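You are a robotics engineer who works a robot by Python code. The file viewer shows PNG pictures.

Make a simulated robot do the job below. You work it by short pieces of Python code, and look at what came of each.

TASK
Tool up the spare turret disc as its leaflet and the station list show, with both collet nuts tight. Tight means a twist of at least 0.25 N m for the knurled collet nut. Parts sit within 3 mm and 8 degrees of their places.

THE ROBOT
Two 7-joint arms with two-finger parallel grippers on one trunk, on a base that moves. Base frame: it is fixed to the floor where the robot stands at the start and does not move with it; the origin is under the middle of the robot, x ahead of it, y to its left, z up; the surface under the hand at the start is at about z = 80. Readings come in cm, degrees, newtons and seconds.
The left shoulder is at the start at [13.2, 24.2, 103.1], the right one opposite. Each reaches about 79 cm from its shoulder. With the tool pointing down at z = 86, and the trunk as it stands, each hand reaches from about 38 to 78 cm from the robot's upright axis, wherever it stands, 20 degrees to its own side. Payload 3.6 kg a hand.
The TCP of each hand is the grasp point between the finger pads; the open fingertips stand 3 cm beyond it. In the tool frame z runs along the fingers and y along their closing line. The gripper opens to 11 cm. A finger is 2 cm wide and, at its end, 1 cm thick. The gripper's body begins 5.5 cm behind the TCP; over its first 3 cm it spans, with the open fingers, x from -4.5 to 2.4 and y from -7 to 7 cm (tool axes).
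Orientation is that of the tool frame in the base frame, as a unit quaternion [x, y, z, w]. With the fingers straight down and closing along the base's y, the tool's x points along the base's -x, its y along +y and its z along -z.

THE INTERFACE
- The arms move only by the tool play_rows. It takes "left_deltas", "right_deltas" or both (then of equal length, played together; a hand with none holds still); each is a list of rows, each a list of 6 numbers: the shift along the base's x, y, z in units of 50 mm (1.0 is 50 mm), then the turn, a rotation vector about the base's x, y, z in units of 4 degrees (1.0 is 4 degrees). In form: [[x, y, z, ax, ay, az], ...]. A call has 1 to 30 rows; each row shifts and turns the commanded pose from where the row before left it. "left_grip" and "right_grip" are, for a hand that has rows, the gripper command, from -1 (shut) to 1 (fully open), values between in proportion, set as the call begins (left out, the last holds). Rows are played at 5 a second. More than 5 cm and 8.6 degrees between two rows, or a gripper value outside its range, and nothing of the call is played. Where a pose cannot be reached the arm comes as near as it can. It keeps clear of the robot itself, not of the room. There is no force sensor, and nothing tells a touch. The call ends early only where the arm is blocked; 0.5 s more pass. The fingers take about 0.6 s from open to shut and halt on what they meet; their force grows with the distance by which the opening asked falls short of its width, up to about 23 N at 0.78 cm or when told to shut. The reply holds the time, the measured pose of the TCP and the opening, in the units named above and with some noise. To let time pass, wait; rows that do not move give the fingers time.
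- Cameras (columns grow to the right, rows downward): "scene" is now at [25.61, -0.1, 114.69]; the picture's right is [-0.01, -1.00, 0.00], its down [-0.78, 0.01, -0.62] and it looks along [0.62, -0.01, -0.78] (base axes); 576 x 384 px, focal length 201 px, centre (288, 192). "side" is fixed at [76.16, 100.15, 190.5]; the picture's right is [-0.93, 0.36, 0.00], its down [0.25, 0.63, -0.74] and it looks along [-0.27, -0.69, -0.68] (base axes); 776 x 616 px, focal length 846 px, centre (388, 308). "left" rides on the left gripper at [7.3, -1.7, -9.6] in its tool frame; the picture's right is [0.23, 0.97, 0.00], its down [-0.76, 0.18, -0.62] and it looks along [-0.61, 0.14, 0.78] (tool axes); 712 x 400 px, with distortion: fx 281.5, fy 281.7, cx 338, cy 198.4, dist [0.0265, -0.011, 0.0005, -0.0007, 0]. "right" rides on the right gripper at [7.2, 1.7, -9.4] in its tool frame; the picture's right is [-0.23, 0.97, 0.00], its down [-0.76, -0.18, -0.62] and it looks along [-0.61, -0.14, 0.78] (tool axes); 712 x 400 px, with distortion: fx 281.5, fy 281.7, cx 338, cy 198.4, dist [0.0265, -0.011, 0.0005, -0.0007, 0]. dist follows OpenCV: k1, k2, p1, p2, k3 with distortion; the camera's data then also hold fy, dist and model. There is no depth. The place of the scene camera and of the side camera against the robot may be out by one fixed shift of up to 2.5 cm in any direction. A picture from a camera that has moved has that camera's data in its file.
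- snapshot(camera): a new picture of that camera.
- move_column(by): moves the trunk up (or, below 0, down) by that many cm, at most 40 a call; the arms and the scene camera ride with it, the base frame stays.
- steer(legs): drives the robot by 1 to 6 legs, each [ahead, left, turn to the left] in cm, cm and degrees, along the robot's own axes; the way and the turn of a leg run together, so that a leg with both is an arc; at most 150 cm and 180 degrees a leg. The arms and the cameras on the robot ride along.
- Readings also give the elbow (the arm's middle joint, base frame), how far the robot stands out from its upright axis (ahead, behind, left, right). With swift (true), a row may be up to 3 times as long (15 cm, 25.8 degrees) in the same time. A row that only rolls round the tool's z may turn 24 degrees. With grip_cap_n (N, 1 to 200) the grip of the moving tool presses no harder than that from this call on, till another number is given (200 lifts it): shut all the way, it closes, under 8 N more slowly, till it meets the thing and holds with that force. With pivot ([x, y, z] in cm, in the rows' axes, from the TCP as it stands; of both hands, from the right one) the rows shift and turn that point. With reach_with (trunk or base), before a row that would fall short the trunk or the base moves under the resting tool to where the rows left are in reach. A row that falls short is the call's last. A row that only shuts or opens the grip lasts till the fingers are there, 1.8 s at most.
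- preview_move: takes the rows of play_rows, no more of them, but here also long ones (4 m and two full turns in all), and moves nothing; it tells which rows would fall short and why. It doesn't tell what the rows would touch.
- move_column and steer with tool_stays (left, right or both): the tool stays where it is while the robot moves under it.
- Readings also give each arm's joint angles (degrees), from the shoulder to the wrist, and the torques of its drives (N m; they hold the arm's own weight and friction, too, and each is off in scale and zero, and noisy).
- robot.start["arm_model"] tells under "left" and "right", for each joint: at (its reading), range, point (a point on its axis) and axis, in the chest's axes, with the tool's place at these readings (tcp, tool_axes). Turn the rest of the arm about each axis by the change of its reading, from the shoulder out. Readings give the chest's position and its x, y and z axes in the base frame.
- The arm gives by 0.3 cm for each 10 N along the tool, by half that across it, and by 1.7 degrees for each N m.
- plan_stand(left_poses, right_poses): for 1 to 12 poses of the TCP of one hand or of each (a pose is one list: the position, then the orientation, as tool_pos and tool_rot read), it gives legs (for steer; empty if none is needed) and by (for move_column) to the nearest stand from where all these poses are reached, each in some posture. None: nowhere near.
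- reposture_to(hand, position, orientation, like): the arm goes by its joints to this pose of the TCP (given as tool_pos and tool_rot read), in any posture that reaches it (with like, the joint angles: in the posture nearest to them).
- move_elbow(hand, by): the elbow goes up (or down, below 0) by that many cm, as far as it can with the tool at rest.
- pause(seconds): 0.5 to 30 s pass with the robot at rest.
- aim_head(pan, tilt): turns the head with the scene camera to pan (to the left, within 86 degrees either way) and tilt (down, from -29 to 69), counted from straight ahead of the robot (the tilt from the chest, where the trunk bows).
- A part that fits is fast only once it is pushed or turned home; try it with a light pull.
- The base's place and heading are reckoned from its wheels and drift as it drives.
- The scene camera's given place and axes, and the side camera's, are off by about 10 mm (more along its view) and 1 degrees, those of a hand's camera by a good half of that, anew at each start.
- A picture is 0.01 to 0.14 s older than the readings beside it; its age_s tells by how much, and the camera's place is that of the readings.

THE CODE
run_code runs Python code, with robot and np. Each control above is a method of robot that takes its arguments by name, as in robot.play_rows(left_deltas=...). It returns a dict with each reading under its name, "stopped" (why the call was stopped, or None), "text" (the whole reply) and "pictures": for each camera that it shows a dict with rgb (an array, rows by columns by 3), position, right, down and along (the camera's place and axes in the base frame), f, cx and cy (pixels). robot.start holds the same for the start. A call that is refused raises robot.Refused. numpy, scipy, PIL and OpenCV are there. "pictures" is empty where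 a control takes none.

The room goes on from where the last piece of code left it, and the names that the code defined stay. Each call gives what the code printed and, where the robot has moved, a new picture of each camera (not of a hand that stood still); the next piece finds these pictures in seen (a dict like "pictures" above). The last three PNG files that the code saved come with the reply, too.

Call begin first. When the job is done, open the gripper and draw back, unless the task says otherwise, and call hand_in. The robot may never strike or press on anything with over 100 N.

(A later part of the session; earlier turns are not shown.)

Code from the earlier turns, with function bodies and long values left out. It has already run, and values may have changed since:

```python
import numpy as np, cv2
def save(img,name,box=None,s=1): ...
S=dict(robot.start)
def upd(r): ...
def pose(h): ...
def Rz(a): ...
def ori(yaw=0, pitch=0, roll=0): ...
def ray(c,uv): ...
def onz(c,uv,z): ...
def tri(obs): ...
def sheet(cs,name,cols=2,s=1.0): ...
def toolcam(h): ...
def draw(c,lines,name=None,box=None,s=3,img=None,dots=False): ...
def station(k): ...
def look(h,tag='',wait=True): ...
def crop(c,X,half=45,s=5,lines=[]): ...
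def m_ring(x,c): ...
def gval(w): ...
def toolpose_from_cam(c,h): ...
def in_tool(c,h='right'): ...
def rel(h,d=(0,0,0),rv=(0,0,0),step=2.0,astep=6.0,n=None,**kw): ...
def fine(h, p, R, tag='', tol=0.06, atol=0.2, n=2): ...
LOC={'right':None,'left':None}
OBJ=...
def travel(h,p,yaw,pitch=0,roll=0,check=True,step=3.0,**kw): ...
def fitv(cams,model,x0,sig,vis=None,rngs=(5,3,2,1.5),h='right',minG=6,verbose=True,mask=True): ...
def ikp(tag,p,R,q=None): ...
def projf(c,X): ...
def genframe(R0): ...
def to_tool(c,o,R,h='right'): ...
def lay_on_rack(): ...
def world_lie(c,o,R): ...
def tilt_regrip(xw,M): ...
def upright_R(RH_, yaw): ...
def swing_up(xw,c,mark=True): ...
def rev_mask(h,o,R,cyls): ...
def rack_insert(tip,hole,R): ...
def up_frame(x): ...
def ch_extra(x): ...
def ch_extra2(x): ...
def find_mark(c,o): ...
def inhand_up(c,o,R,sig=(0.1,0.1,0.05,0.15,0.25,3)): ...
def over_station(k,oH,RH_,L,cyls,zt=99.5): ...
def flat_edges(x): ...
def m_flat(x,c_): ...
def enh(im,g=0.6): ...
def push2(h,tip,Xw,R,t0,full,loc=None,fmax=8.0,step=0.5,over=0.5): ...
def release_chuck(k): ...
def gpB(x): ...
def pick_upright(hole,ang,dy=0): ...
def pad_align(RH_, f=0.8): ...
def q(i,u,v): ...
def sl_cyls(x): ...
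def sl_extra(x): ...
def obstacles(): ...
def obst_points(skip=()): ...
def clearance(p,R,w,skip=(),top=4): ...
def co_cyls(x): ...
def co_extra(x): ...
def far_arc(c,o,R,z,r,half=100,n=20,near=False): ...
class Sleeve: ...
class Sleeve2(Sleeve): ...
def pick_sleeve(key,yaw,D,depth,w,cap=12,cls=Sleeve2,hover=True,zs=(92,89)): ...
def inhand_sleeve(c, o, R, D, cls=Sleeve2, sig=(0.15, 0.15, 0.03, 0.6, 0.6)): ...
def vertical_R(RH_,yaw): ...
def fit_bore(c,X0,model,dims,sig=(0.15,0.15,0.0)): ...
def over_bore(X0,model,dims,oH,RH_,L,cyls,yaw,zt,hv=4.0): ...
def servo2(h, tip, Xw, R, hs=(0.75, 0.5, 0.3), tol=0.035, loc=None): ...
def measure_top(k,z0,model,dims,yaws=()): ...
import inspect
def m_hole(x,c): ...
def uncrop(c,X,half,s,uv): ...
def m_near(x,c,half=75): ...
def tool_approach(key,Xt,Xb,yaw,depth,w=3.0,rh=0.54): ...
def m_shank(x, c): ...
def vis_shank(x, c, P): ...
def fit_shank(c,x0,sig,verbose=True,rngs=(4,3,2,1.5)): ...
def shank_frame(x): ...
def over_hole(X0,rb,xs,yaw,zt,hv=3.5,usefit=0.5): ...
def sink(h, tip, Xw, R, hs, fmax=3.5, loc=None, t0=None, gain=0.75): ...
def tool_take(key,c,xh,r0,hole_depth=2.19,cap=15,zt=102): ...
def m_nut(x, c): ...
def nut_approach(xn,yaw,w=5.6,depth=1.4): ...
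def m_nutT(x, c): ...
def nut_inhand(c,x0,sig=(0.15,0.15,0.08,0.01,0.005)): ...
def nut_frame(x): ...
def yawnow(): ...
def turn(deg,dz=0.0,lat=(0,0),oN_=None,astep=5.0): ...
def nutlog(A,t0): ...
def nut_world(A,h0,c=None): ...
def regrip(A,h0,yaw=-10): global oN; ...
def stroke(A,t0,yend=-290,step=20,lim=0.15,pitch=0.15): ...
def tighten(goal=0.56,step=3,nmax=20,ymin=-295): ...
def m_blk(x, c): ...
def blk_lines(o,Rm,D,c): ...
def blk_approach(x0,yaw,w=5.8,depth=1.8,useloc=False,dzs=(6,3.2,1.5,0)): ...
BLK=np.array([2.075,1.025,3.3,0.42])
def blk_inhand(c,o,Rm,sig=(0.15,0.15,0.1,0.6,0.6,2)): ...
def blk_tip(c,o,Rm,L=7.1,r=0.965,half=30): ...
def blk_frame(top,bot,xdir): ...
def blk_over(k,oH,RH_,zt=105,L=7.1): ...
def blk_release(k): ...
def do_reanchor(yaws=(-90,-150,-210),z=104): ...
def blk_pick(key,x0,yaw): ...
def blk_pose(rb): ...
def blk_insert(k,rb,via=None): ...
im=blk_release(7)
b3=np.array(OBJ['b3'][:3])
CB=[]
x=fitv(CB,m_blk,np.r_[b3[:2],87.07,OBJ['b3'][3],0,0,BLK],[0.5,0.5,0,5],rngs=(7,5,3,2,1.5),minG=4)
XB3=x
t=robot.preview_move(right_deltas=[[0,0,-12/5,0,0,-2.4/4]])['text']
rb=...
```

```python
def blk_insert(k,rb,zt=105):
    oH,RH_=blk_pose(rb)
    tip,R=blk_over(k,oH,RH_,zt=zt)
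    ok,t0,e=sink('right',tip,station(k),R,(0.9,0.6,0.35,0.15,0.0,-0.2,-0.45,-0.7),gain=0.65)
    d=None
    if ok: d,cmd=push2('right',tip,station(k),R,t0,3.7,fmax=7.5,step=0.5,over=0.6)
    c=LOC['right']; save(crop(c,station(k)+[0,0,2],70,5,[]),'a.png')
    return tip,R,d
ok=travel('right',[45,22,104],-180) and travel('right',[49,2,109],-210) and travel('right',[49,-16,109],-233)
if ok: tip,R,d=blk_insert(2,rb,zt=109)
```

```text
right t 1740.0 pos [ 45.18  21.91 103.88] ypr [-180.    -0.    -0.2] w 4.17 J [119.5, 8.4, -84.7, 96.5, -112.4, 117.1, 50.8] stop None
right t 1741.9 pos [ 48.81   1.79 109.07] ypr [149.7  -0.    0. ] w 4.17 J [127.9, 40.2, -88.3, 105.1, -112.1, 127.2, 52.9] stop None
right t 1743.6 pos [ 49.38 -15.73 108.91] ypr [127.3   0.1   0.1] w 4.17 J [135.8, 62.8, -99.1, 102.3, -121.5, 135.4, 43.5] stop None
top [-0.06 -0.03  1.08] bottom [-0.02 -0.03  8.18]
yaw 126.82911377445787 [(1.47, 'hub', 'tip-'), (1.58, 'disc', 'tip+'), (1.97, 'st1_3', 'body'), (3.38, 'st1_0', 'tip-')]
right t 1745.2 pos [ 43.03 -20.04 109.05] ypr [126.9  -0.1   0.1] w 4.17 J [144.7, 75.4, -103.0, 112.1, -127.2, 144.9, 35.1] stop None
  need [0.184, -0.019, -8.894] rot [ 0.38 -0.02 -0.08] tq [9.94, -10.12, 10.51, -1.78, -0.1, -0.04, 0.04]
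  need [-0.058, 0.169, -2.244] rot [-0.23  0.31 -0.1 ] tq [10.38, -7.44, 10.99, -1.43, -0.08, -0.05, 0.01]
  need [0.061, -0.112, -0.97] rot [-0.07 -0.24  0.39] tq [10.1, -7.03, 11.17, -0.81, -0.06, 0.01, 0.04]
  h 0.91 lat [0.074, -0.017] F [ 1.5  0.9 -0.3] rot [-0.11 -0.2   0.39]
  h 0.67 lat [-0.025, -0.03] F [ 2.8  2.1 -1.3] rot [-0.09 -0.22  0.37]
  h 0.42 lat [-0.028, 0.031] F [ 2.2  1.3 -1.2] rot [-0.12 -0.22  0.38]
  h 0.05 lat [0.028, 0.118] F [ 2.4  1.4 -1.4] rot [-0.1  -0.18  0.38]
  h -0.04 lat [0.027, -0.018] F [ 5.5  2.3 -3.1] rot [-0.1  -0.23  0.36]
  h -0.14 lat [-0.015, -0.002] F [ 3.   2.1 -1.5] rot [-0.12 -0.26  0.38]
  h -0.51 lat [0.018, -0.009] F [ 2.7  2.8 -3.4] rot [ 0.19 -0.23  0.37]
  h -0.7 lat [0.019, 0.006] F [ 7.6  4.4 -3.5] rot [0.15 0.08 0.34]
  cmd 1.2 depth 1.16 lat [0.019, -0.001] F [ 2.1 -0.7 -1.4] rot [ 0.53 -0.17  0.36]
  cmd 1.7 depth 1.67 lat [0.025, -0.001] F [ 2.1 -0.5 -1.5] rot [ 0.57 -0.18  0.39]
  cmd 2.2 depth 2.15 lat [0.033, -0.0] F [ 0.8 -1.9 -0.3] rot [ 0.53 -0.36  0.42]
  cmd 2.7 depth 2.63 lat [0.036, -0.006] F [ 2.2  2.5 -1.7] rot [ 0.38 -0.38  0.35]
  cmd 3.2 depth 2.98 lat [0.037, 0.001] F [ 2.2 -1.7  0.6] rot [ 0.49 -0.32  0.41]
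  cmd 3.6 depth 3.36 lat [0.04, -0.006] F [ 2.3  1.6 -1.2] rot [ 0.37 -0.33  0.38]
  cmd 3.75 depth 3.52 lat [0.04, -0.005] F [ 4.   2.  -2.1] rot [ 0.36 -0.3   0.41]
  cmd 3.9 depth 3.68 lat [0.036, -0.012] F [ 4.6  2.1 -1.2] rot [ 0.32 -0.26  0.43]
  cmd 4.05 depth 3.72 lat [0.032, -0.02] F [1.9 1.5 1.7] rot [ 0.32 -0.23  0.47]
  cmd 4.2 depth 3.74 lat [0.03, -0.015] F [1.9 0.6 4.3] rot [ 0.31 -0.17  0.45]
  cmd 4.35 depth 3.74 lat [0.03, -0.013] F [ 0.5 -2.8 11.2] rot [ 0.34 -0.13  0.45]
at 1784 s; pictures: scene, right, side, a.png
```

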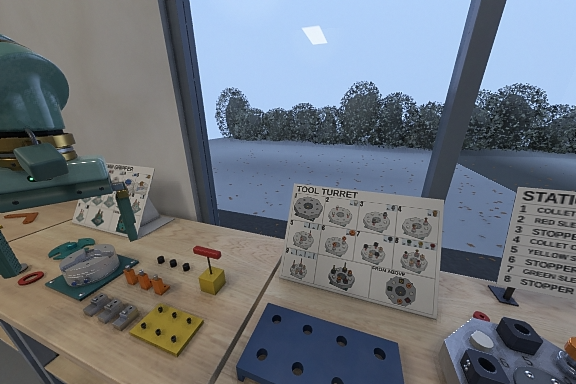

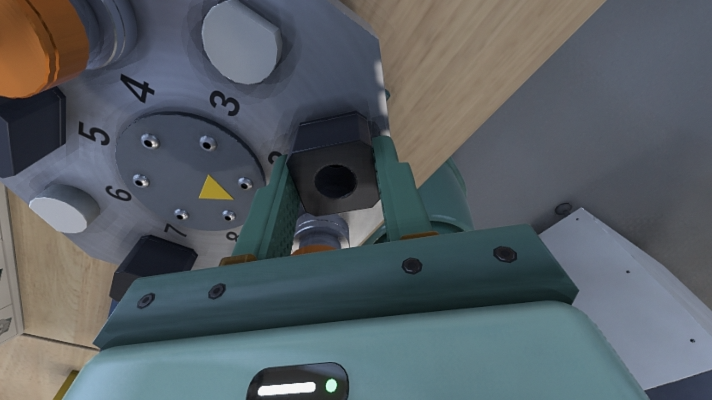

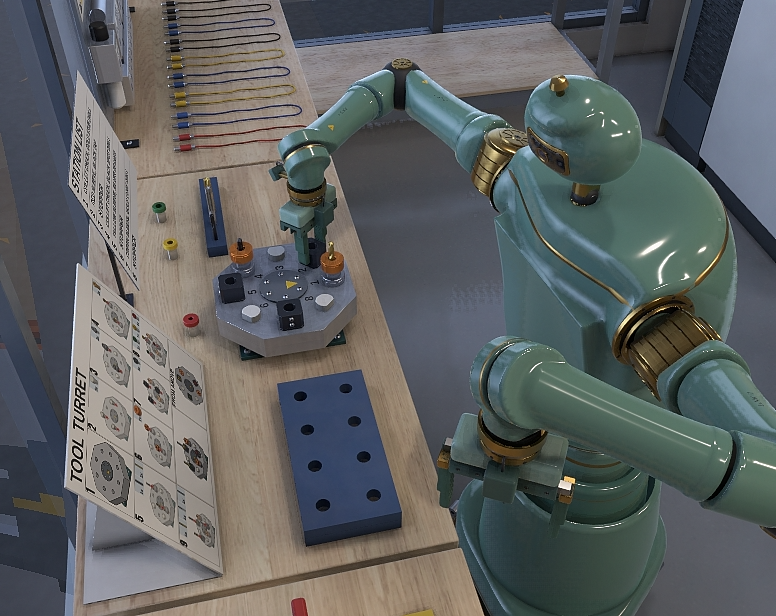

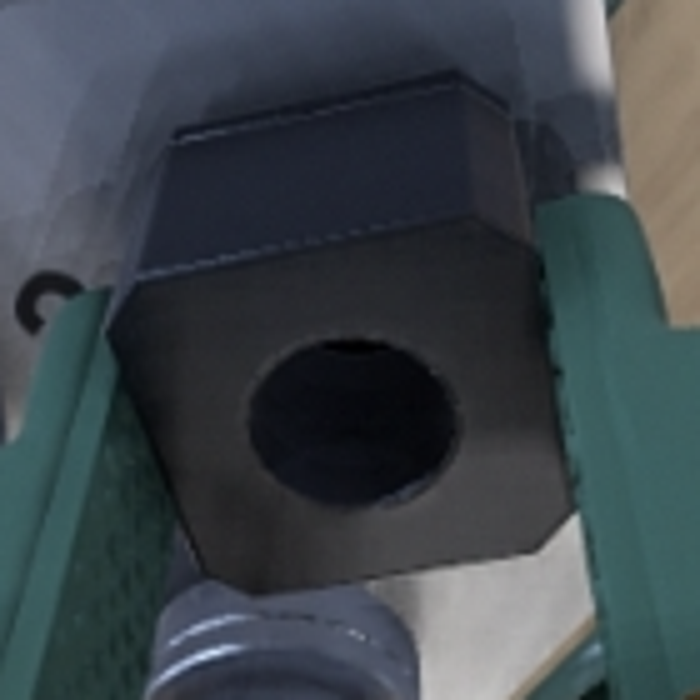

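```python
rel('right',[0,0,0.1]); im=blk_release(2); save(im,'b.png')
rel('right',[0,0,108-pose('right')[0][2]])
travel('right',[50,-2,108],-150)
print(S['robot x, y, heading'],S['stands out'])
r_=upd(robot.steer(legs=[[0.8,-28,0]])); print(r_['stopped'],S['robot x, y, heading'],pose('right')[0],pose('left')[0],S['stands out'])
do_reanchor()
```

```text
fit [43.208, -20.072, 90.816, 217.116, 0.0, 0.0, 2.075, 1.025, 3.3, 0.42] n [98] mad 0.113
top [-0.01 -0.03  3.39] turned 0.0630471127689134
right t 1792.7 pos [ 50.17  -1.89 107.75] ypr [-149.9    0.     0.1] w 5.77 J [132.7, 44.9, -96.8, 104.7, -108.3, 121.8, -11.5] stop None
[1.93, 18.5, 0.5] [57.6, 28.9, 59.0, 50.9]
None [3.23, -9.34, 0.3] [ 51.26 -29.53 108.01] [ 45.    27.33 112.01] [57.5, 29.5, 59.0, 50.8]
right t 1797.5 pos [ 50.53 -10.95 103.55] ypr [-90.1   0.2  -0.2] w 11.0 J [124.1, 15.5, -94.8, 94.5, -104.5, 109.0, -46.7] stop None
right t 1800.3 pos [ 53.84 -12.36 104.41] ypr [-150.3   -0.1    0. ] w 11.0 J [122.4, 16.5, -93.3, 88.3, -108.6, 113.2, 5.1] stop None
right t 1803.0 pos [ 54.1  -16.55 103.96] ypr [149.9  -0.4   0.1] w 11.0 J [119.3, 23.2, -90.1, 92.9, -114.5, 117.7, 61.2] stop None
fit [-0.048, 0.041, 0.013, -0.001, -0.002, -0.0] n [329] mad 0.07
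fit [0.062, 0.011, 0.039, -0.001, 0.001, -0.002] n [327] mad 0.094
fit [0.052, -0.021, 0.068, -0.0, 0.002, -0.002] n [331] mad 0.079
[[ 0.12  0.06  0.03 -0.08 -0.12 -0.01]
 [ 0.1   0.19  0.06 -0.06  0.08 -0.12]
 [ 0.1   0.15  0.08 -0.02  0.09 -0.09]]
disc [ 50.62 -14.41] 171.97840458461786
[[ 0.03  0.05 -0.01]
 [-0.02 -0.06 -0.05]
 [-0.03 -0.01 -0.07]]
at 1803 s; pictures: scene, right, left, side, b.png, a.png
```

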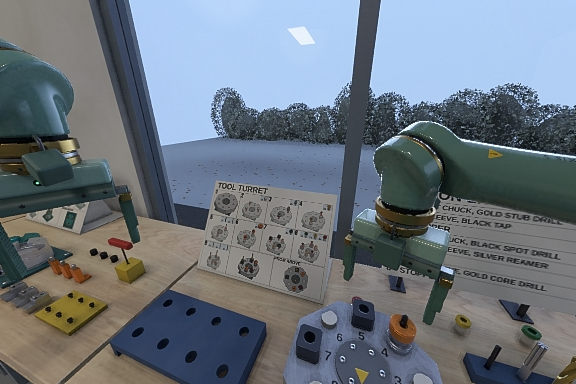

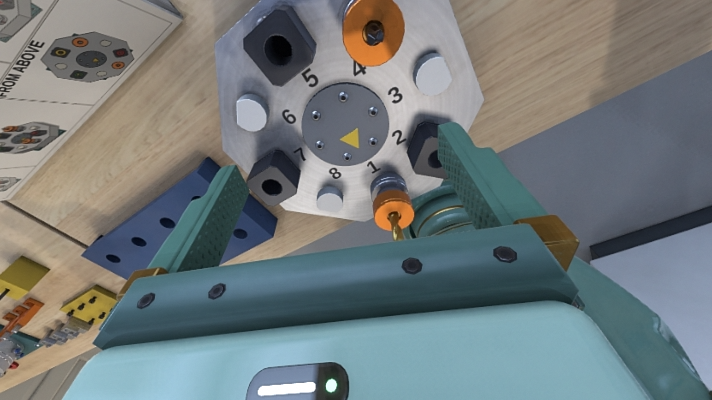

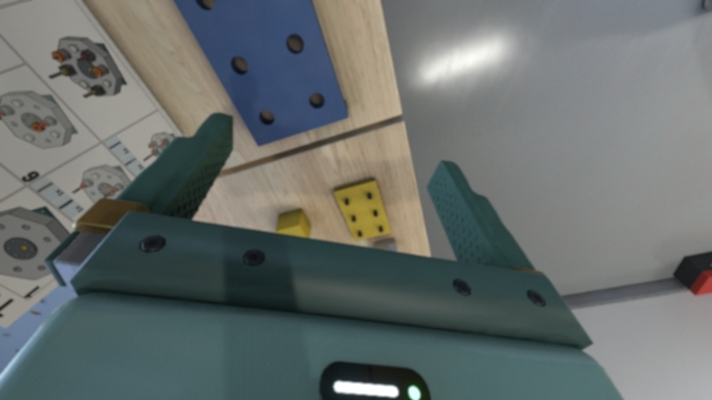

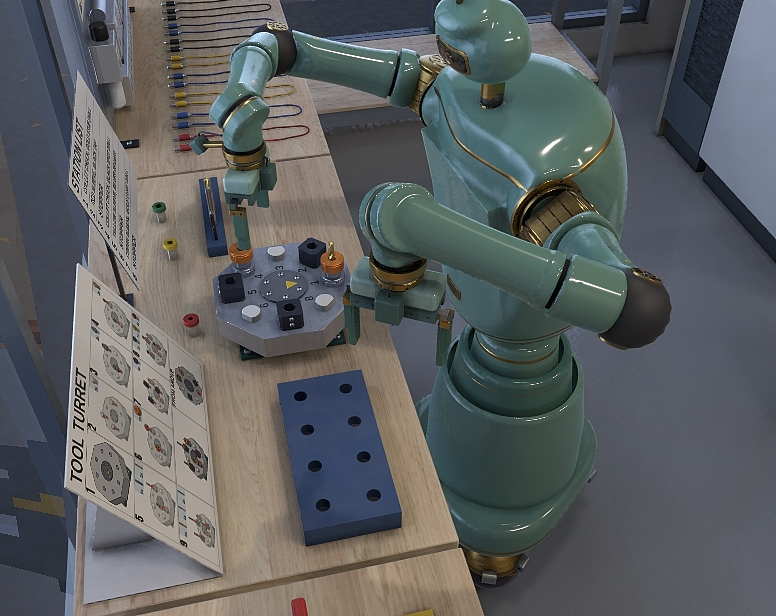

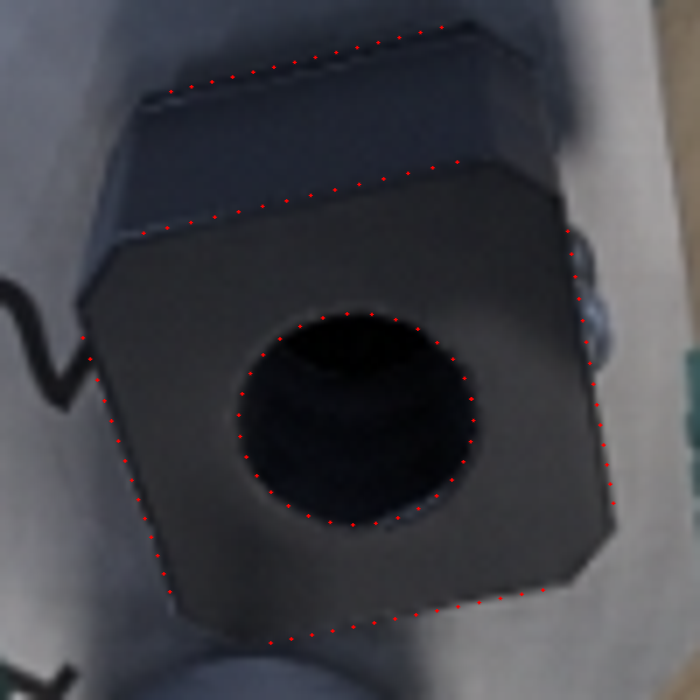

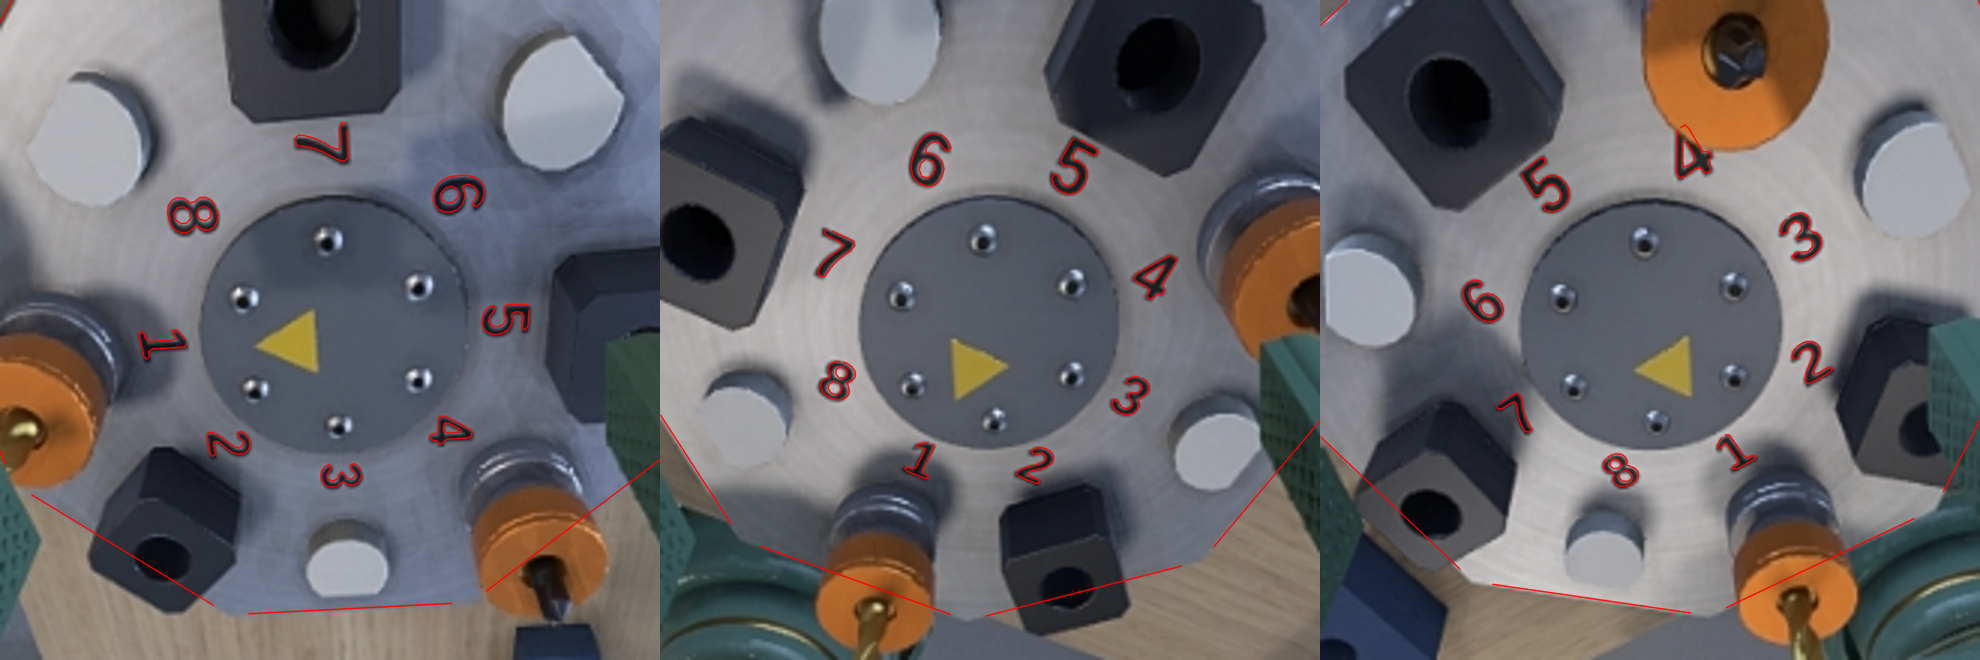

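```python
import io,contextlib
for key in ('grn','yel','red'):
    o=OBJ[key]; print(key,o)
    for yaw in (0,-20,-40,-60,-80,-100,-120,-240,-260,-280,-300):
        p=np.array([o[0],o[1],83.55-0.7+3])
        buf=io.StringIO()
        with contextlib.redirect_stdout(buf): ikp('right',p,ori(yaw))
        print('  ',yaw,clearance(p,ori(yaw),4.4,(key,),2),buf.getvalue().split('elbow')[0][6:])
```

```text
grn [ 67.25 -53.05  83.44  -0.05]
   0 [(0.0, 'list', 'body'), (2.37, 'core_t', 'cam')] [ 107.   40. -117.   44.  -96.   89. -172.] err 11.64 margin 0 
   -20 [(0.0, 'list', 'body'), (1.29, 'ream_t', 'cam')] [ 106.   40. -115.   43.  -98.   91. -172.] err 4.77 margin 0 
   -40 [(0.0, 'list', 'body'), (1.91, 'ream_t', 'cam')] [ 103.   41. -107.   43. -106.   94. -166.] err 0.0 margin 6 
   -60 [(0.0, 'list', 'body'), (2.79, 'ream_t', 'cam')] [ 102.   41. -105.   43. -108.   95. -147.] err 0.0 margin 25 
   -80 [(0.0, 'list', 'body'), (3.43, 'core_t', 'body')] [ 101.   41. -103.   43. -109.   95. -127.] err 0.0 margin 41 
   -100 [(0.0, 'list', 'body'), (3.25, 'core_t', 'body')] [ 101.   41. -102.   43. -110.   96. -107.] err 0.0 margin 41 
   -120 [(0.0, 'list', 'body'), (3.28, 'core_t', 'body')] [ 101.   41. -102.   43. -111.   96.  -87.] err 0.0 margin 41 
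   -240 [(0.0, 'list', 'body'), (3.51, 'core_t', 'body')] [ 108.   40. -121.   45.  -92.   88. -172.] err 53.47 margin 0 
   -260 [(0.0, 'list', 'body'), (2.2, 'core_t', 'body')] [ 108.   40. -120.   45.  -93.   88. -172.] err 46.42 margin 0 
   -280 [(0.0, 'list', 'body'), (3.25, 'core_t', 'body')] [ 108.   40. -120.   45.  -93.   88. -172.] err 39.42 margin 0 
   -300 [(0.0, 'list', 'body'), (3.28, 'core_t', 'body')] [ 108.   40. -120.   45.  -94.   88. -172.] err 32.44 margin 0 
yel [ 67.23 -39.75  83.67  -0.05]
   0 [(1.47, 'list', 'body'), (2.92, 'ream_t', 'cam')] [ 109.   34. -117.   61.  -98.   86. -172.] err 3.45 margin 0 
   -20 [(1.08, 'list', 'body'), (4.29, 'tap_t', 'cam')] [ 106.   35. -109.   61. -106.   90. -163.] err 0.0 margin 9 
   -40 [(0.0, 'list', 'body'), (2.62, 'ream_t', 'body')] [ 105.   35. -107.   61. -108.   92. -143.] err 0.0 margin 29 
   -60 [(0.0, 'list', 'body'), (2.87, 'ream_t', 'body')] [ 104.   36. -105.   61. -110.   93. -123.] err 0.0 margin 42 
   -80 [(0.0, 'list', 'body'), (2.56, 'ream_t', 'body')] [ 103.   36. -104.   61. -111.   94. -104.] err 0.0 margin 43 
   -100 [(0.0, 'list', 'body'), (1.65, 'ream_t', 'body')] [ 103.   36. -103.   61. -112.   94.  -84.] err 0.0 margin 44 
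   -120 [(0.0, 'list', 'body'), (2.73, 'tap_t', 'body')] [ 103.   36. -103.   61. -112.   94.  -64.] err 0.0 margin 44 
   -240 [(0.11, 'list', 'cam'), (2.69, 'tap_t', 'body')] [ 112.   33. -123.   62.  -92.   82. -172.] err 45.14 margin 0 
   -260 [(0.0, 'list', 'body'), (2.57, 'ream_t', 'body')] [ 112.   33. -123.   61.  -92.   82. -172.] err 38.15 margin 0 
   -280 [(0.0, 'list', 'body'), (3.04, 'tap_t', 'body')] [ 112.   33. -123.   61.  -93.   83. -172.] err 31.16 margin 0 
   -300 [(0.0, 'list', 'body'), (1.29, 'ream_t', 'cam')] [ 112.   33. -122.   61.  -93.   83. -172.] err 24.19 margin 0 
red [ 67.78 -16.26  83.55  -0.05]
   0 [(1.36, 'leaflet', 'body'), (1.97, 'st5_0', 'cam')] [ 104.    4. -109.   47. -103.   92. -167.] err 0.0 margin 5 
   -20 [(0.05, 'leaflet', 'body'), (1.97, 'st5_0', 'cam')] [ 103.    5. -107.   47. -106.   93. -147.] err 0.0 margin 25 
   -40 [(0.75, 'leaflet', 'body'), (1.48, 'st5_0', 'body')] [ 103.    5. -106.   47. -107.   94. -127.] err 0.0 margin 28 
   -60 [(0.47, 'st5_0', 'body'), (0.67, 'leaflet', 'body')] [ 102.    5. -105.   47. -109.   95. -107.] err 0.0 margin 28 
   -80 [(0.47, 'st5_0', 'body'), (0.79, 'disc', 'fing-')] [ 102.    5. -104.   47. -109.   95.  -87.] err 0.0 margin 28 
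   -100 [(0.47, 'st5_0', 'body'), (0.85, 'disc', 'fing-')] [ 102.    5. -104.   47. -109.   95.  -67.] err 0.0 margin 28 
   -120 [(0.0, 'leaflet', 'cam'), (0.47, 'st5_0', 'body')] [ 102.    5. -104.   47. -109.   95.  -47.] err 0.0 margin 28 
   -240 [(0.47, 'st5_0', 'body'), (0.67, 'leaflet', 'body')] [ 108.    4. -118.   48.  -92.   86. -172.] err 39.61 margin 0 
   -260 [(0.18, 'leaflet', 'body'), (0.47, 'st5_0', 'body')] [ 108.    4. -118.   48.  -92.   86. -172.] err 32.63 margin 0 
   -280 [(0.47, 'st5_0', 'body'), (0.85, 'disc', 'fing+')] [ 107.    4. -118.   48.  -93.   87. -172.] err 25.66 margin 0 
   -300 [(0.38, 'st4_2', 'cam'), (0.47, 'st5_0', 'body')] [ 107.    4. -117.   48.  -93.   87. -172.] err 18.72 margin 0
at 1803 s; pictures: none, as the robot has not moved
```

```python
tc=toolcam('right'); ct=dict(look('right')); ct=in_tool(ct)
for uv in [(135,278),(528,225),(95,345),(578,295)]:
    o,d=ray(ct,uv); print(uv,'on z=-5.5',o+d*(-5.5-o[2])/d[2],'on x=2.4',o+d*(2.4-o[0])/d[0])
CL=[]
travel('right',[56,-30,104],-150,grip=gval(4.4))
for p,yaw in [([60,-33,103],-98),([60,-47,103],-98),([59,-58,103],-98)]:
    print(clearance(p,ori(yaw),4.4,(),2))
    if travel('right',p,yaw): CL.append(look('right'))
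for i,c in enumerate(CL): save(c['rgb'],'v%d.png'%i,None,2)
```

```text
(135, 278) on z=-5.5 [ 2.38 -5.38 -5.5 ] on x=2.4 [ 2.4  -5.35 -5.52]
(528, 225) on z=-5.5 [ 2.28  5.42 -5.5 ] on x=2.4 [ 2.4   5.34 -5.6 ]
(95, 345) on z=-5.5 [-1.07 -9.66 -5.5 ] on x=2.4 [ 2.4  -5.2  -7.42]
(578, 295) on z=-5.5 [-1.18  7.45 -5.5 ] on x=2.4 [ 2.4   5.31 -7.46]
right t 1806.2 pos [ 55.93 -29.98 103.78] ypr [-149.7   -0.2   -0.3] w 4.38 J [126.2, 41.8, -100.7, 96.5, -109.6, 113.6, -13.9] stop None
[(10.5, 'st4_3', 'tip-'), (10.73, 'st4_2', 'tip-')]
right t 1808.2 pos [ 60.08 -32.88 103.13] ypr [-98.    0.    0.6] w 4.38 J [127.6, 39.6, -107.4, 85.7, -107.0, 109.9, -74.0] stop None
[(8.37, 'ream_t', 'tip-'), (9.55, 'core_t', 'tip-')]
right t 1810.1 pos [ 59.79 -47.04 102.81] ypr [-98.    0.1   0.1] w 4.38 J [131.6, 52.9, -114.6, 80.1, -110.1, 112.4, -94.6] stop None
[(9.86, 'list', 'body'), (11.68, 'core_t', 'tip-')]
right t 1811.8 pos [ 58.96 -58.27 103.06] ypr [-97.9  -0.1  -0.1] w 4.38 J [134.3, 58.1, -120.0, 66.9, -112.4, 115.1, -114.8] stop None
at 1812 s; pictures: scene, right, side, v0.png, v1.png, v2.png
```

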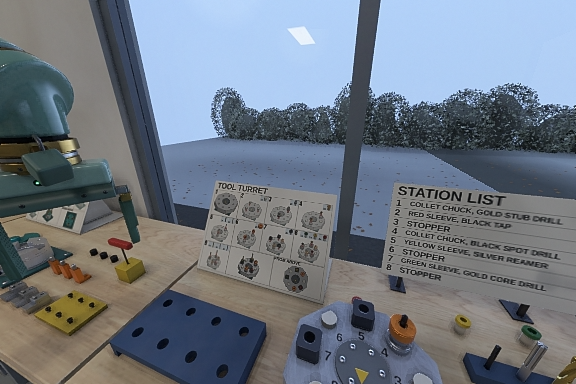

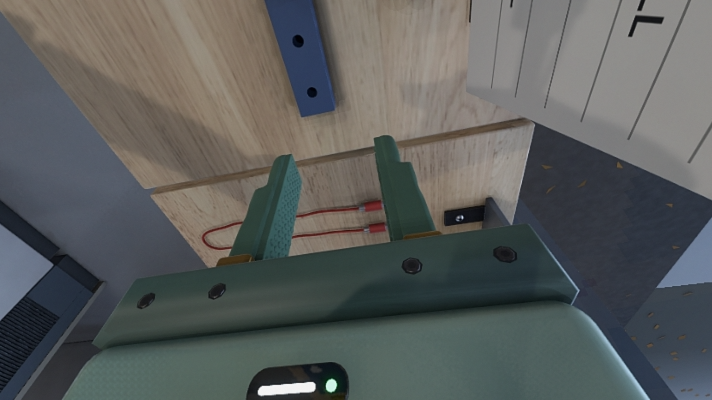

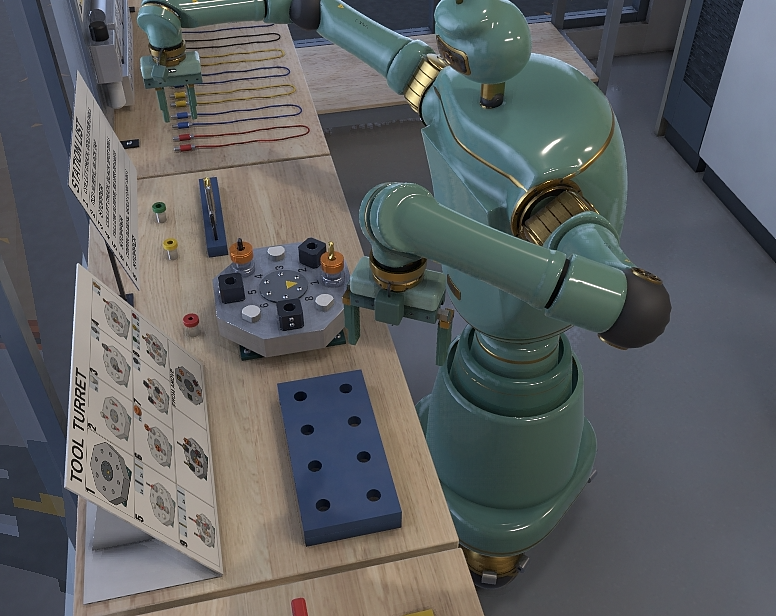

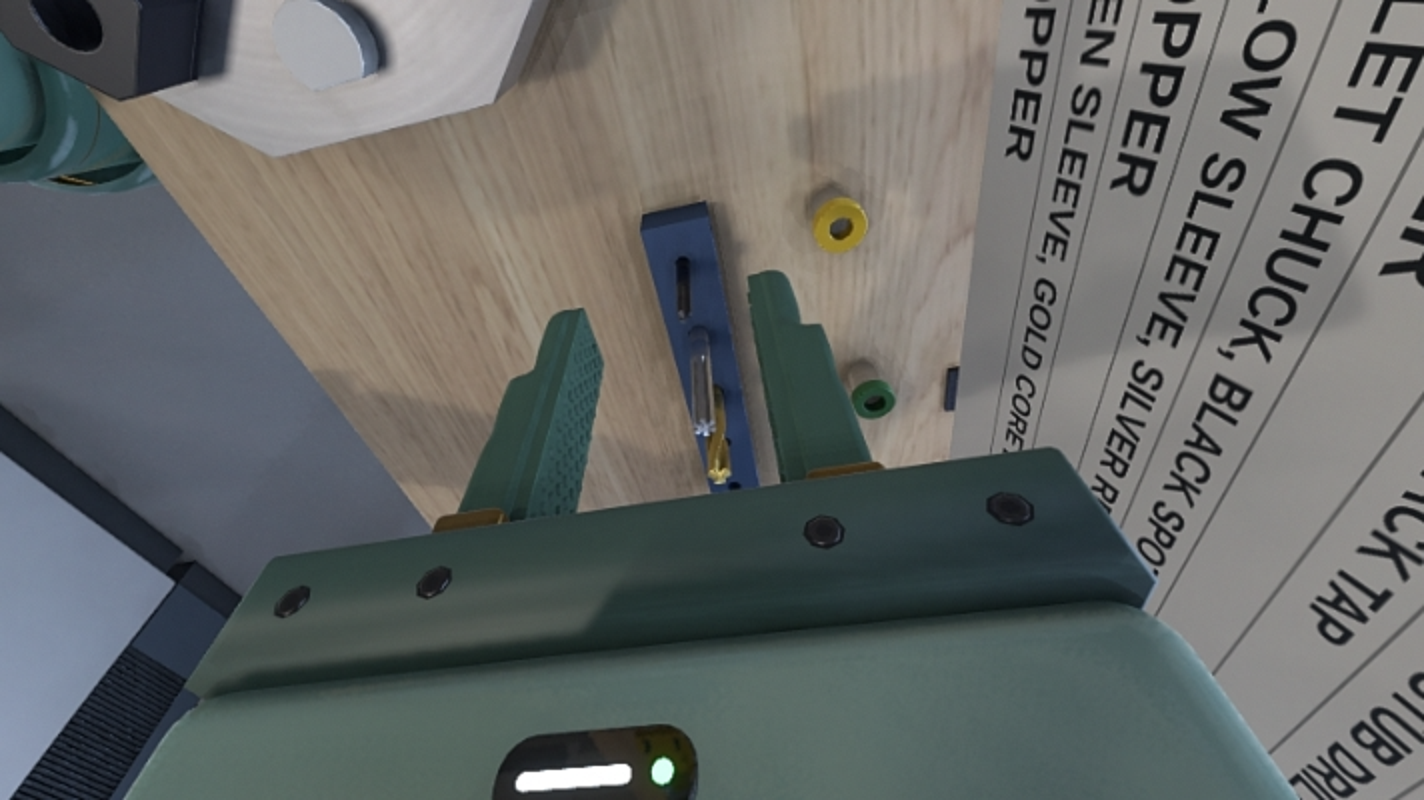

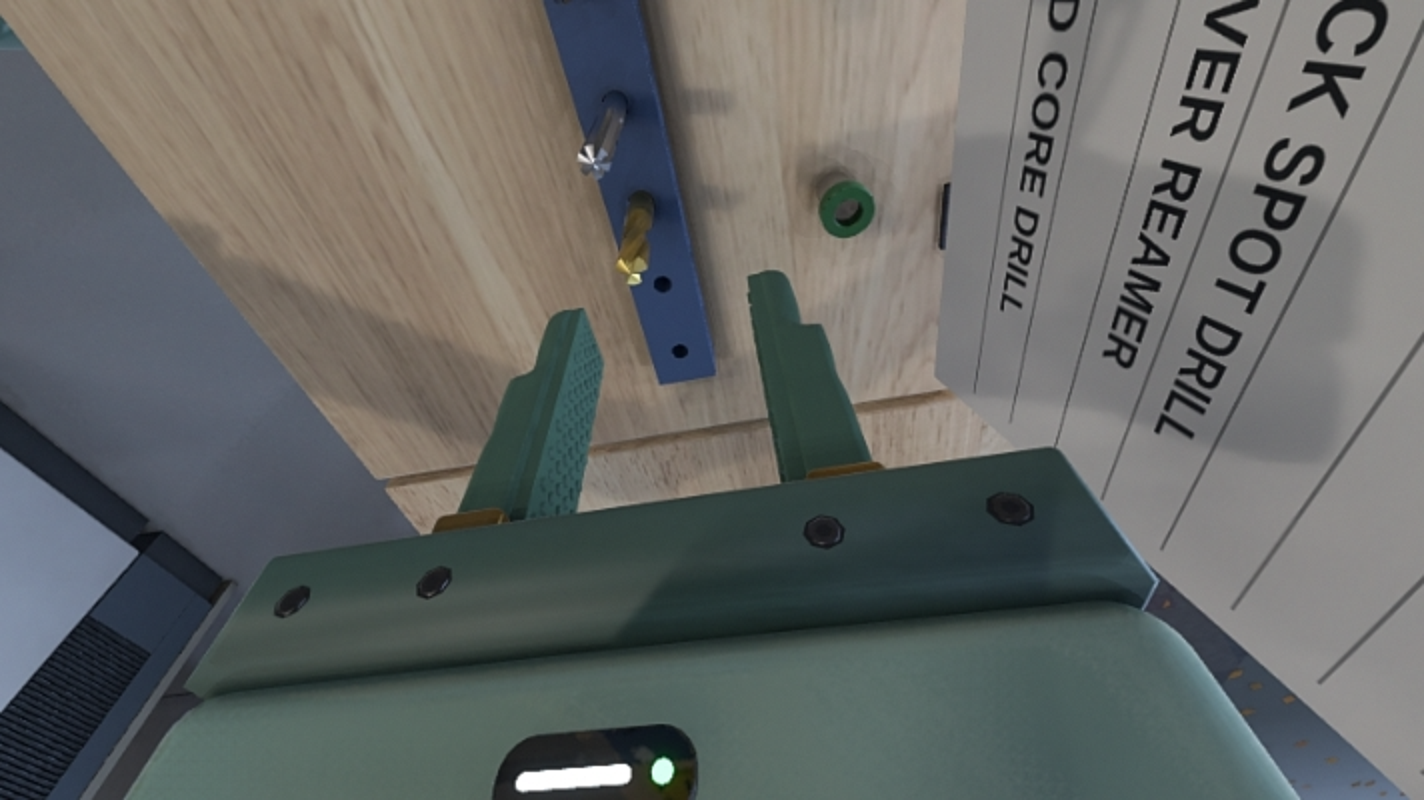

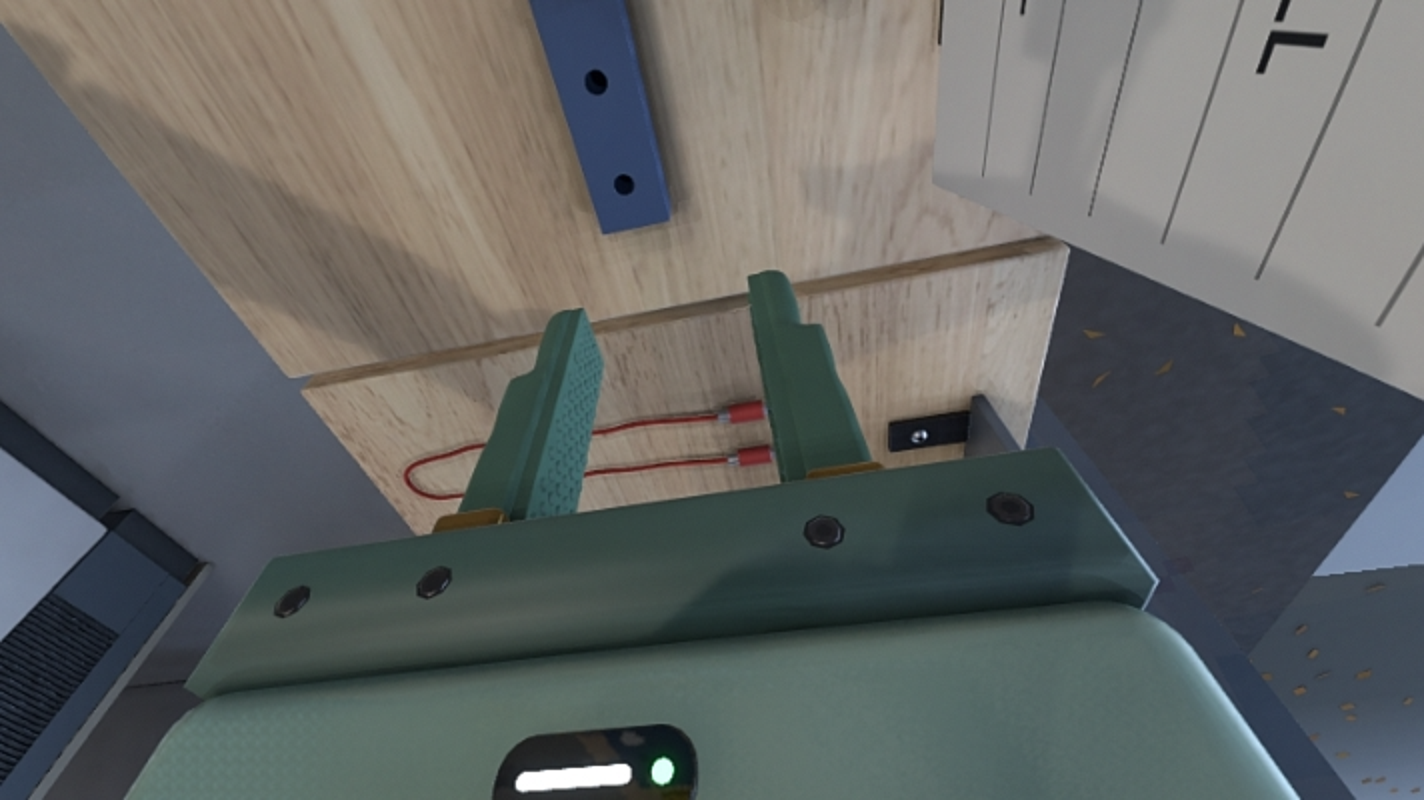

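```python
U=lambda uv:(np.array(uv,float)+0.5)/2-0.5
P=[]
for a,b_ in [((936,376),(933,183)),((975,393),(984,177)),((1011,423),(1031,194)),((1103,498),(1163,243)),((1163,549),(1257,279)),((1233,609),(1379,325))]:
    X,er=tri([(CL[1],U(a)),(CL[2],U(b_))]); P.append(X); print(X,np.round(er,2))
z0=P[0][2]
E=[onz(CL[0],U(u),z0) for u in [(1003,2),(951,450)]]+[onz(CL[1],U(u),z0) for u in [(967,2)]]; print(E)
A=np.array(P+E); co=np.linalg.lstsq(np.c_[np.ones(len(A)),A[:,1]+50,A[:,2]-90],A[:,0],rcond=None)[0]; print('x =',co,'res',np.c_[np.ones(len(A)),A[:,1]+50,A[:,2]-90]@co-A[:,0])
xg=fitv(CL[:2],m_ring,np.r_[OBJ['grn'][:3],0.72,1.45],[0.4,0.4,0.3,0.2,0.2],rngs=(5,3,2,1.5))
xy=fitv(CL[:1],m_ring,np.r_[OBJ['yel'][:2],xg[2],0.6,1.45],[0.4,0.4,0,0.2,0.2],rngs=(5,3,2,1.5))
sheet([crop(CL[1],xg[:3],35,8,[(l,(255,0,0)) for l in m_ring(xg,None)]),crop(CL[0],xy[:3],35,8,[(l,(255,0,0)) for l in m_ring(xy,None)])],'a.png')
```

```text
[ 69.76 -62.64  87.22] [0. 0.]
[ 70.73 -61.67  90.34] [0.02 0.02]
[ 71.34 -61.67  92.89] [0. 0.]
[ 72.73 -61.91  97.74] [0. 0.]
[ 73.35 -61.97 100.31] [0.01 0.01]
[ 73.93 -61.97 102.82] [0. 0.]
[array([ 74.11, -31.34,  87.22]), array([ 70.81, -55.39,  87.22]), array([ 72.17, -44.88,  87.22])]
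x = [72.25  0.14  0.26] res [ 0.   -0.    0.06 -0.08 -0.03  0.05 -0.02 -0.04  0.05]
fit [67.199, -52.949, 83.772, 0.724, 1.36] n [33, 75] mad 0.101
fit [67.263, -39.753, 83.772, 0.617, 1.315] n [77] mad 0.108
at 1812 s; pictures: a.png
```

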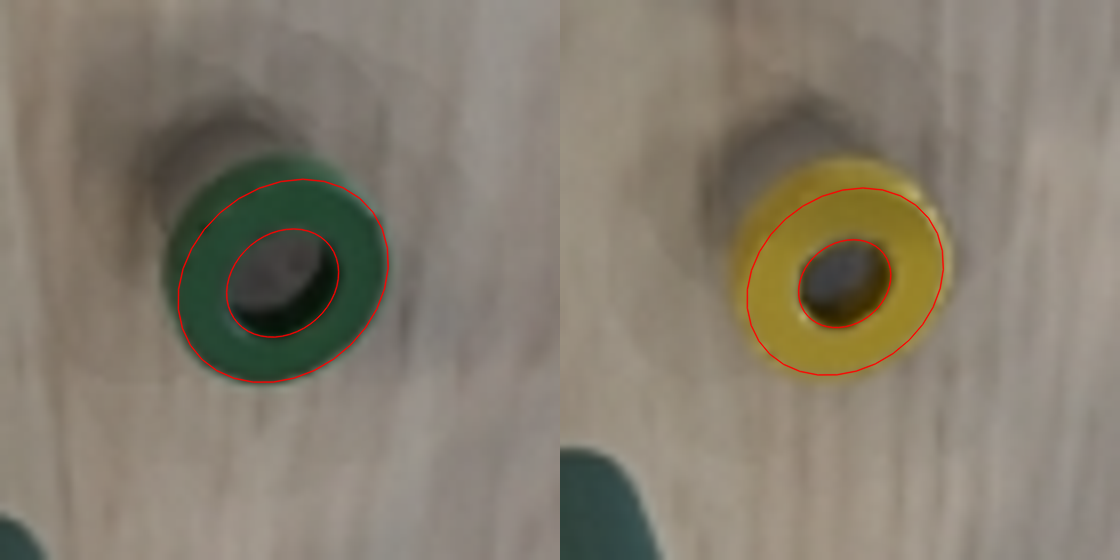

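```python
src=inspect.getsource(obst_points).replace("[76+0.28*(z-89.6)+0.14*(y+23.8),y,z] for y in np.arange(-62,-23,1.0) for z in np.arange(89,114,1.0)","[72.25+0.26*(z-90)+0.14*(y+50),y,z] for y in np.arange(-63,-23,0.5) for z in np.arange(87.1,114,0.5)")
exec(src)
src=inspect.getsource(clearance).replace("'body':((-4.5,-7.1,-13),(2.5,7.1,-5.5))","'body':((-4.5,-max(5.45,w/2+1.8),-13),(2.5,max(5.45,w/2+1.8),-5.5))")
exec(src)
OBJ['yel'][:3]=[xy[0],xy[1],83.65]; OBJ['grn'][:3]=[xg[0],xg[1],83.65]
for yaw in (-88,-98,-108): print(yaw,clearance([xy[0],xy[1],85.95],ori(yaw),3.9,('yel',)))
for roll in (13,-13): 
    R=ori(-98,0,roll); print(roll,R.apply([0,0,1]),clearance(np.array([xg[0],xg[1],83.65])-R.apply([0,0,2.3]),R,3.8,('grn',)))
for yaw in (0,-10,-20,-98): print(yaw,clearance([OBJ['red'][0],OBJ['red'][1],85.95],ori(yaw),3.9,('red',)))
SL=[3.7,0.975,1.4,0.62,0.12,0.9]
M=Sleeve2(up_frame); x=np.r_[OBJ['yel'][:3],0,0,0,SL]; R=ori(-98); cs=[]
travel('right',[65,-41,101],-98,grip=gval(3.9))
for z in (97,93,90):
    c=fine('right',[x[0],x[1],z],R,n=1); cs.append(c); x=fitv([c],M,x,[0.4,0.4],M.vis,rngs=(5,3,1.5),verbose=False); print(x[:3])
xa=fitv(cs,M,x,[0.3,0.3,0.2,0,0,0,0.2,0.05,0.1,0.1,0,0.2],M.vis,rngs=(3,2,1.5))
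save(M.show(x,c,None,45,8),'a.png')
```

```text
-88 [(0.62, 'list', 'body'), (3.77, 'ream_t', 'body'), (4.03, 'toolrack', 'tip-'), (4.19, 'tap_t', 'body')]
-98 [(1.24, 'list', 'body'), (3.13, 'ream_t', 'body'), (4.14, 'toolrack', 'fing-'), (4.2, 'tap_t', 'body')]
-108 [(0.33, 'list', 'cam'), (3.01, 'ream_t', 'body'), (4.01, 'tap_t', 'body'), (4.04, 'toolrack', 'tip-')]
13 [ 0.22 -0.03 -0.97] [(0.87, 'list', 'fing+'), (2.84, 'core_t', 'body'), (5.19, 'ream_t', 'body'), (5.29, 'toolrack', 'fing-')]
-13 [-0.22  0.03 -0.97] [(0.0, 'list', 'body'), (6.03, 'toolrack', 'tip-'), (6.83, 'core_t', 'body'), (8.09, 'ream_t', 'body')]
0 [(1.39, 'leaflet', 'body'), (2.07, 'st5_0', 'cam'), (2.24, 'st4_2', 'cam'), (3.26, 'disc', 'fing+')]
-10 [(0.92, 'leaflet', 'body'), (2.07, 'st5_0', 'cam'), (3.68, 'disc', 'fing-'), (4.1, 'st6_0', 'cam')]
-20 [(1.55, 'leaflet', 'body'), (2.07, 'st5_0', 'cam'), (3.1, 'disc', 'fing-'), (4.1, 'st6_0', 'cam')]
-98 [(0.57, 'st5_0', 'body'), (1.12, 'disc', 'fing-'), (1.16, 'leaflet', 'cam'), (3.81, 'st4_2', 'body')]
right t 1814.1 pos [ 64.96 -40.88 101.02] ypr [-98.    0.2   0. ] w 3.85 J [123.9, 39.5, -110.8, 67.6, -107.8, 109.4, -91.8] stop None
fine [ 67.28 -39.81  97.02] [-98.     0.07  -0.04] err [-0.01  0.06 -0.02] [ 0.06 -0.04  0.  ]
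[ 67.29 -39.83  83.65]
fine [ 67.32 -39.65  93.01] [-97.99  -0.39  -0.25] err [-0.03 -0.18 -0.01] [-0.42 -0.19 -0.01]
[ 67.32 -39.73  83.65]
fine [ 67.17 -39.8   89.9 ] [-98.     0.15  -0.18] err [0.15 0.07 0.1 ] [ 0.12 -0.2   0.  ]
[ 67.29 -39.76  83.65]
fit [67.219, -39.942, 83.236, 0.0, 0.0, 0.0, 4.085, 0.95, 1.4, 0.642, 0.12, 0.9] n [53, 57, 58] mad 0.207
at 1820 s; pictures: scene, right, side, a.png
```

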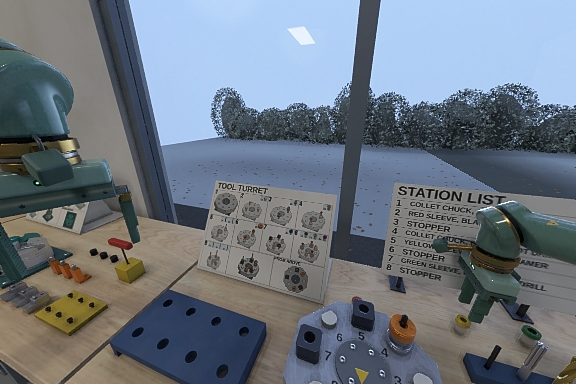

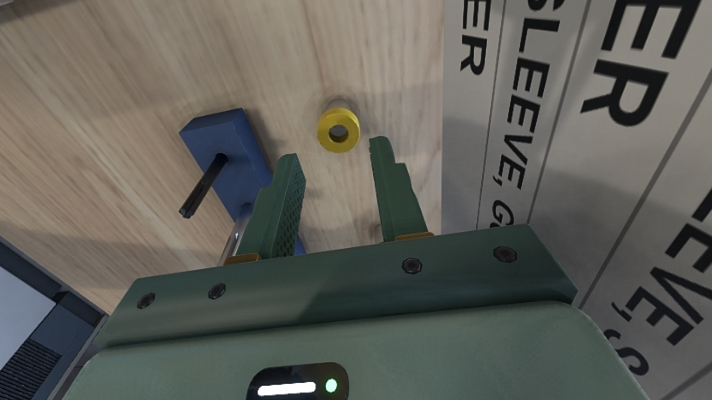

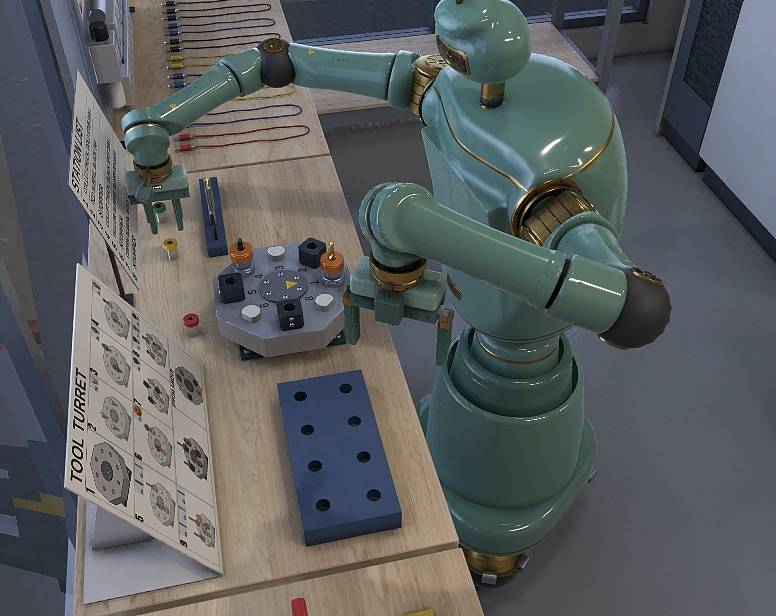

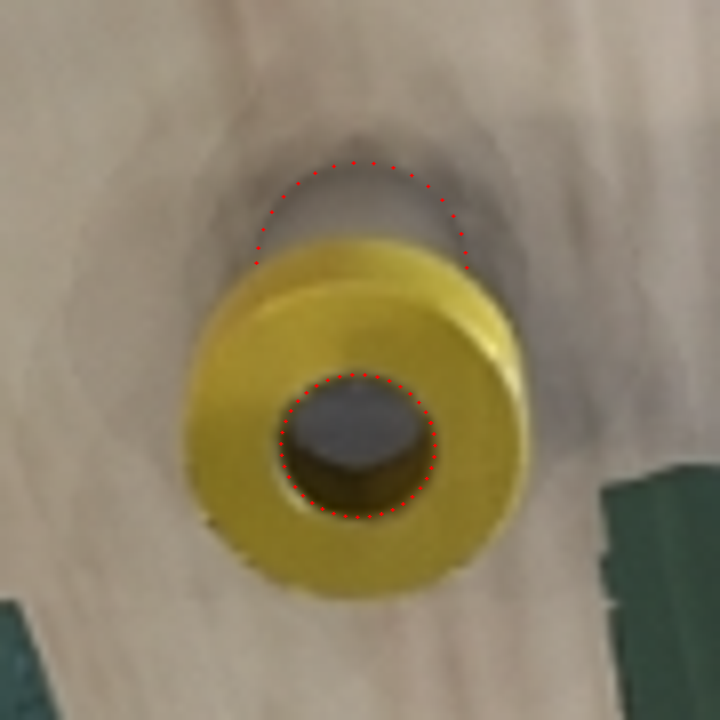

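```python
def slv_lines(o,Rm,D,c,body=False):
    rb,Rh,hh,L,r=D; cam=Rm.T@(np.array(c['position'])-o); a=np.arctan2(cam[1],cam[0]); W=lambda P:np.array(P)@Rm.T+o
    arc=lambda z,rr,t0,t1,n: W(np.c_[rr*np.cos(a+np.radians(np.linspace(t0,t1,n))),rr*np.sin(a+np.radians(np.linspace(t0,t1,n))),np.full(n,z)])
    out=[arc(0,rb,0,350,36),arc(-0.04,Rh,105,255,24),arc(-hh,Rh,-60,60,20)]
    if body: out.append(arc(-L+0.12,r,-70,70,20))
    return out
def m_slv(x,c): return slv_lines(*up_frame(x),x[6:],c)
xs_=np.r_[x[:2],83.55,0,0,0,0.63,1.4,0.85,3.6,0.975]
for dz in (2.0,0.9,0):
    pe,Re=toolpose_from_cam(c,'right'); rv=np.degrees((R*Re.inv()).as_rotvec())
    xs_=fitv([c],m_slv,xs_,[0.3,0.3],rngs=(3,2,1.5),verbose=False)
    rel('right',np.r_[xs_[:2],83.55-0.7+3+dz]-pe,rv if (dz>1 and np.linalg.norm(rv)>0.25) else (0,0,0),step=0.6); c=look('right'); cs.append(c)
xa=fitv(cs,m_slv,xs_,[0.3,0.3,0.3,0,0,0,0.1,0.1,0.2],rngs=(3,2,1.5))
xs_[6:]=xa[6:]; xs_=fitv([c],m_slv,xs_,[0.3,0.3,0.1],rngs=(3,2,1.5)); print(to_tool(c,*up_frame(xs_)))
save(draw(c,[(l,(255,0,0)) for l in slv_lines(*up_frame(xs_),xs_[6:],c,True)],None,(290,110,380,200),9,dots=True),'a.png')
```

```text
fit [67.22, -39.801, 83.572, 0.0, 0.0, 0.0, 0.629, 1.406, 0.87, 3.6, 0.975] n [80, 77, 80, 80, 80, 80] mad 0.294
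fit [67.224, -39.766, 83.587, 0.0, 0.0, 0.0, 0.629, 1.406, 0.87, 3.6, 0.975] n [80] mad 0.159
(array([ 0.13, -0.13,  2.31]), array([[ 0.14,  0.99, -0.  ],
       [ 0.99, -0.14, -0.  ],
       [-0.  , -0.  , -1.  ]]))
at 1824 s; pictures: scene, right, side, a.png
```

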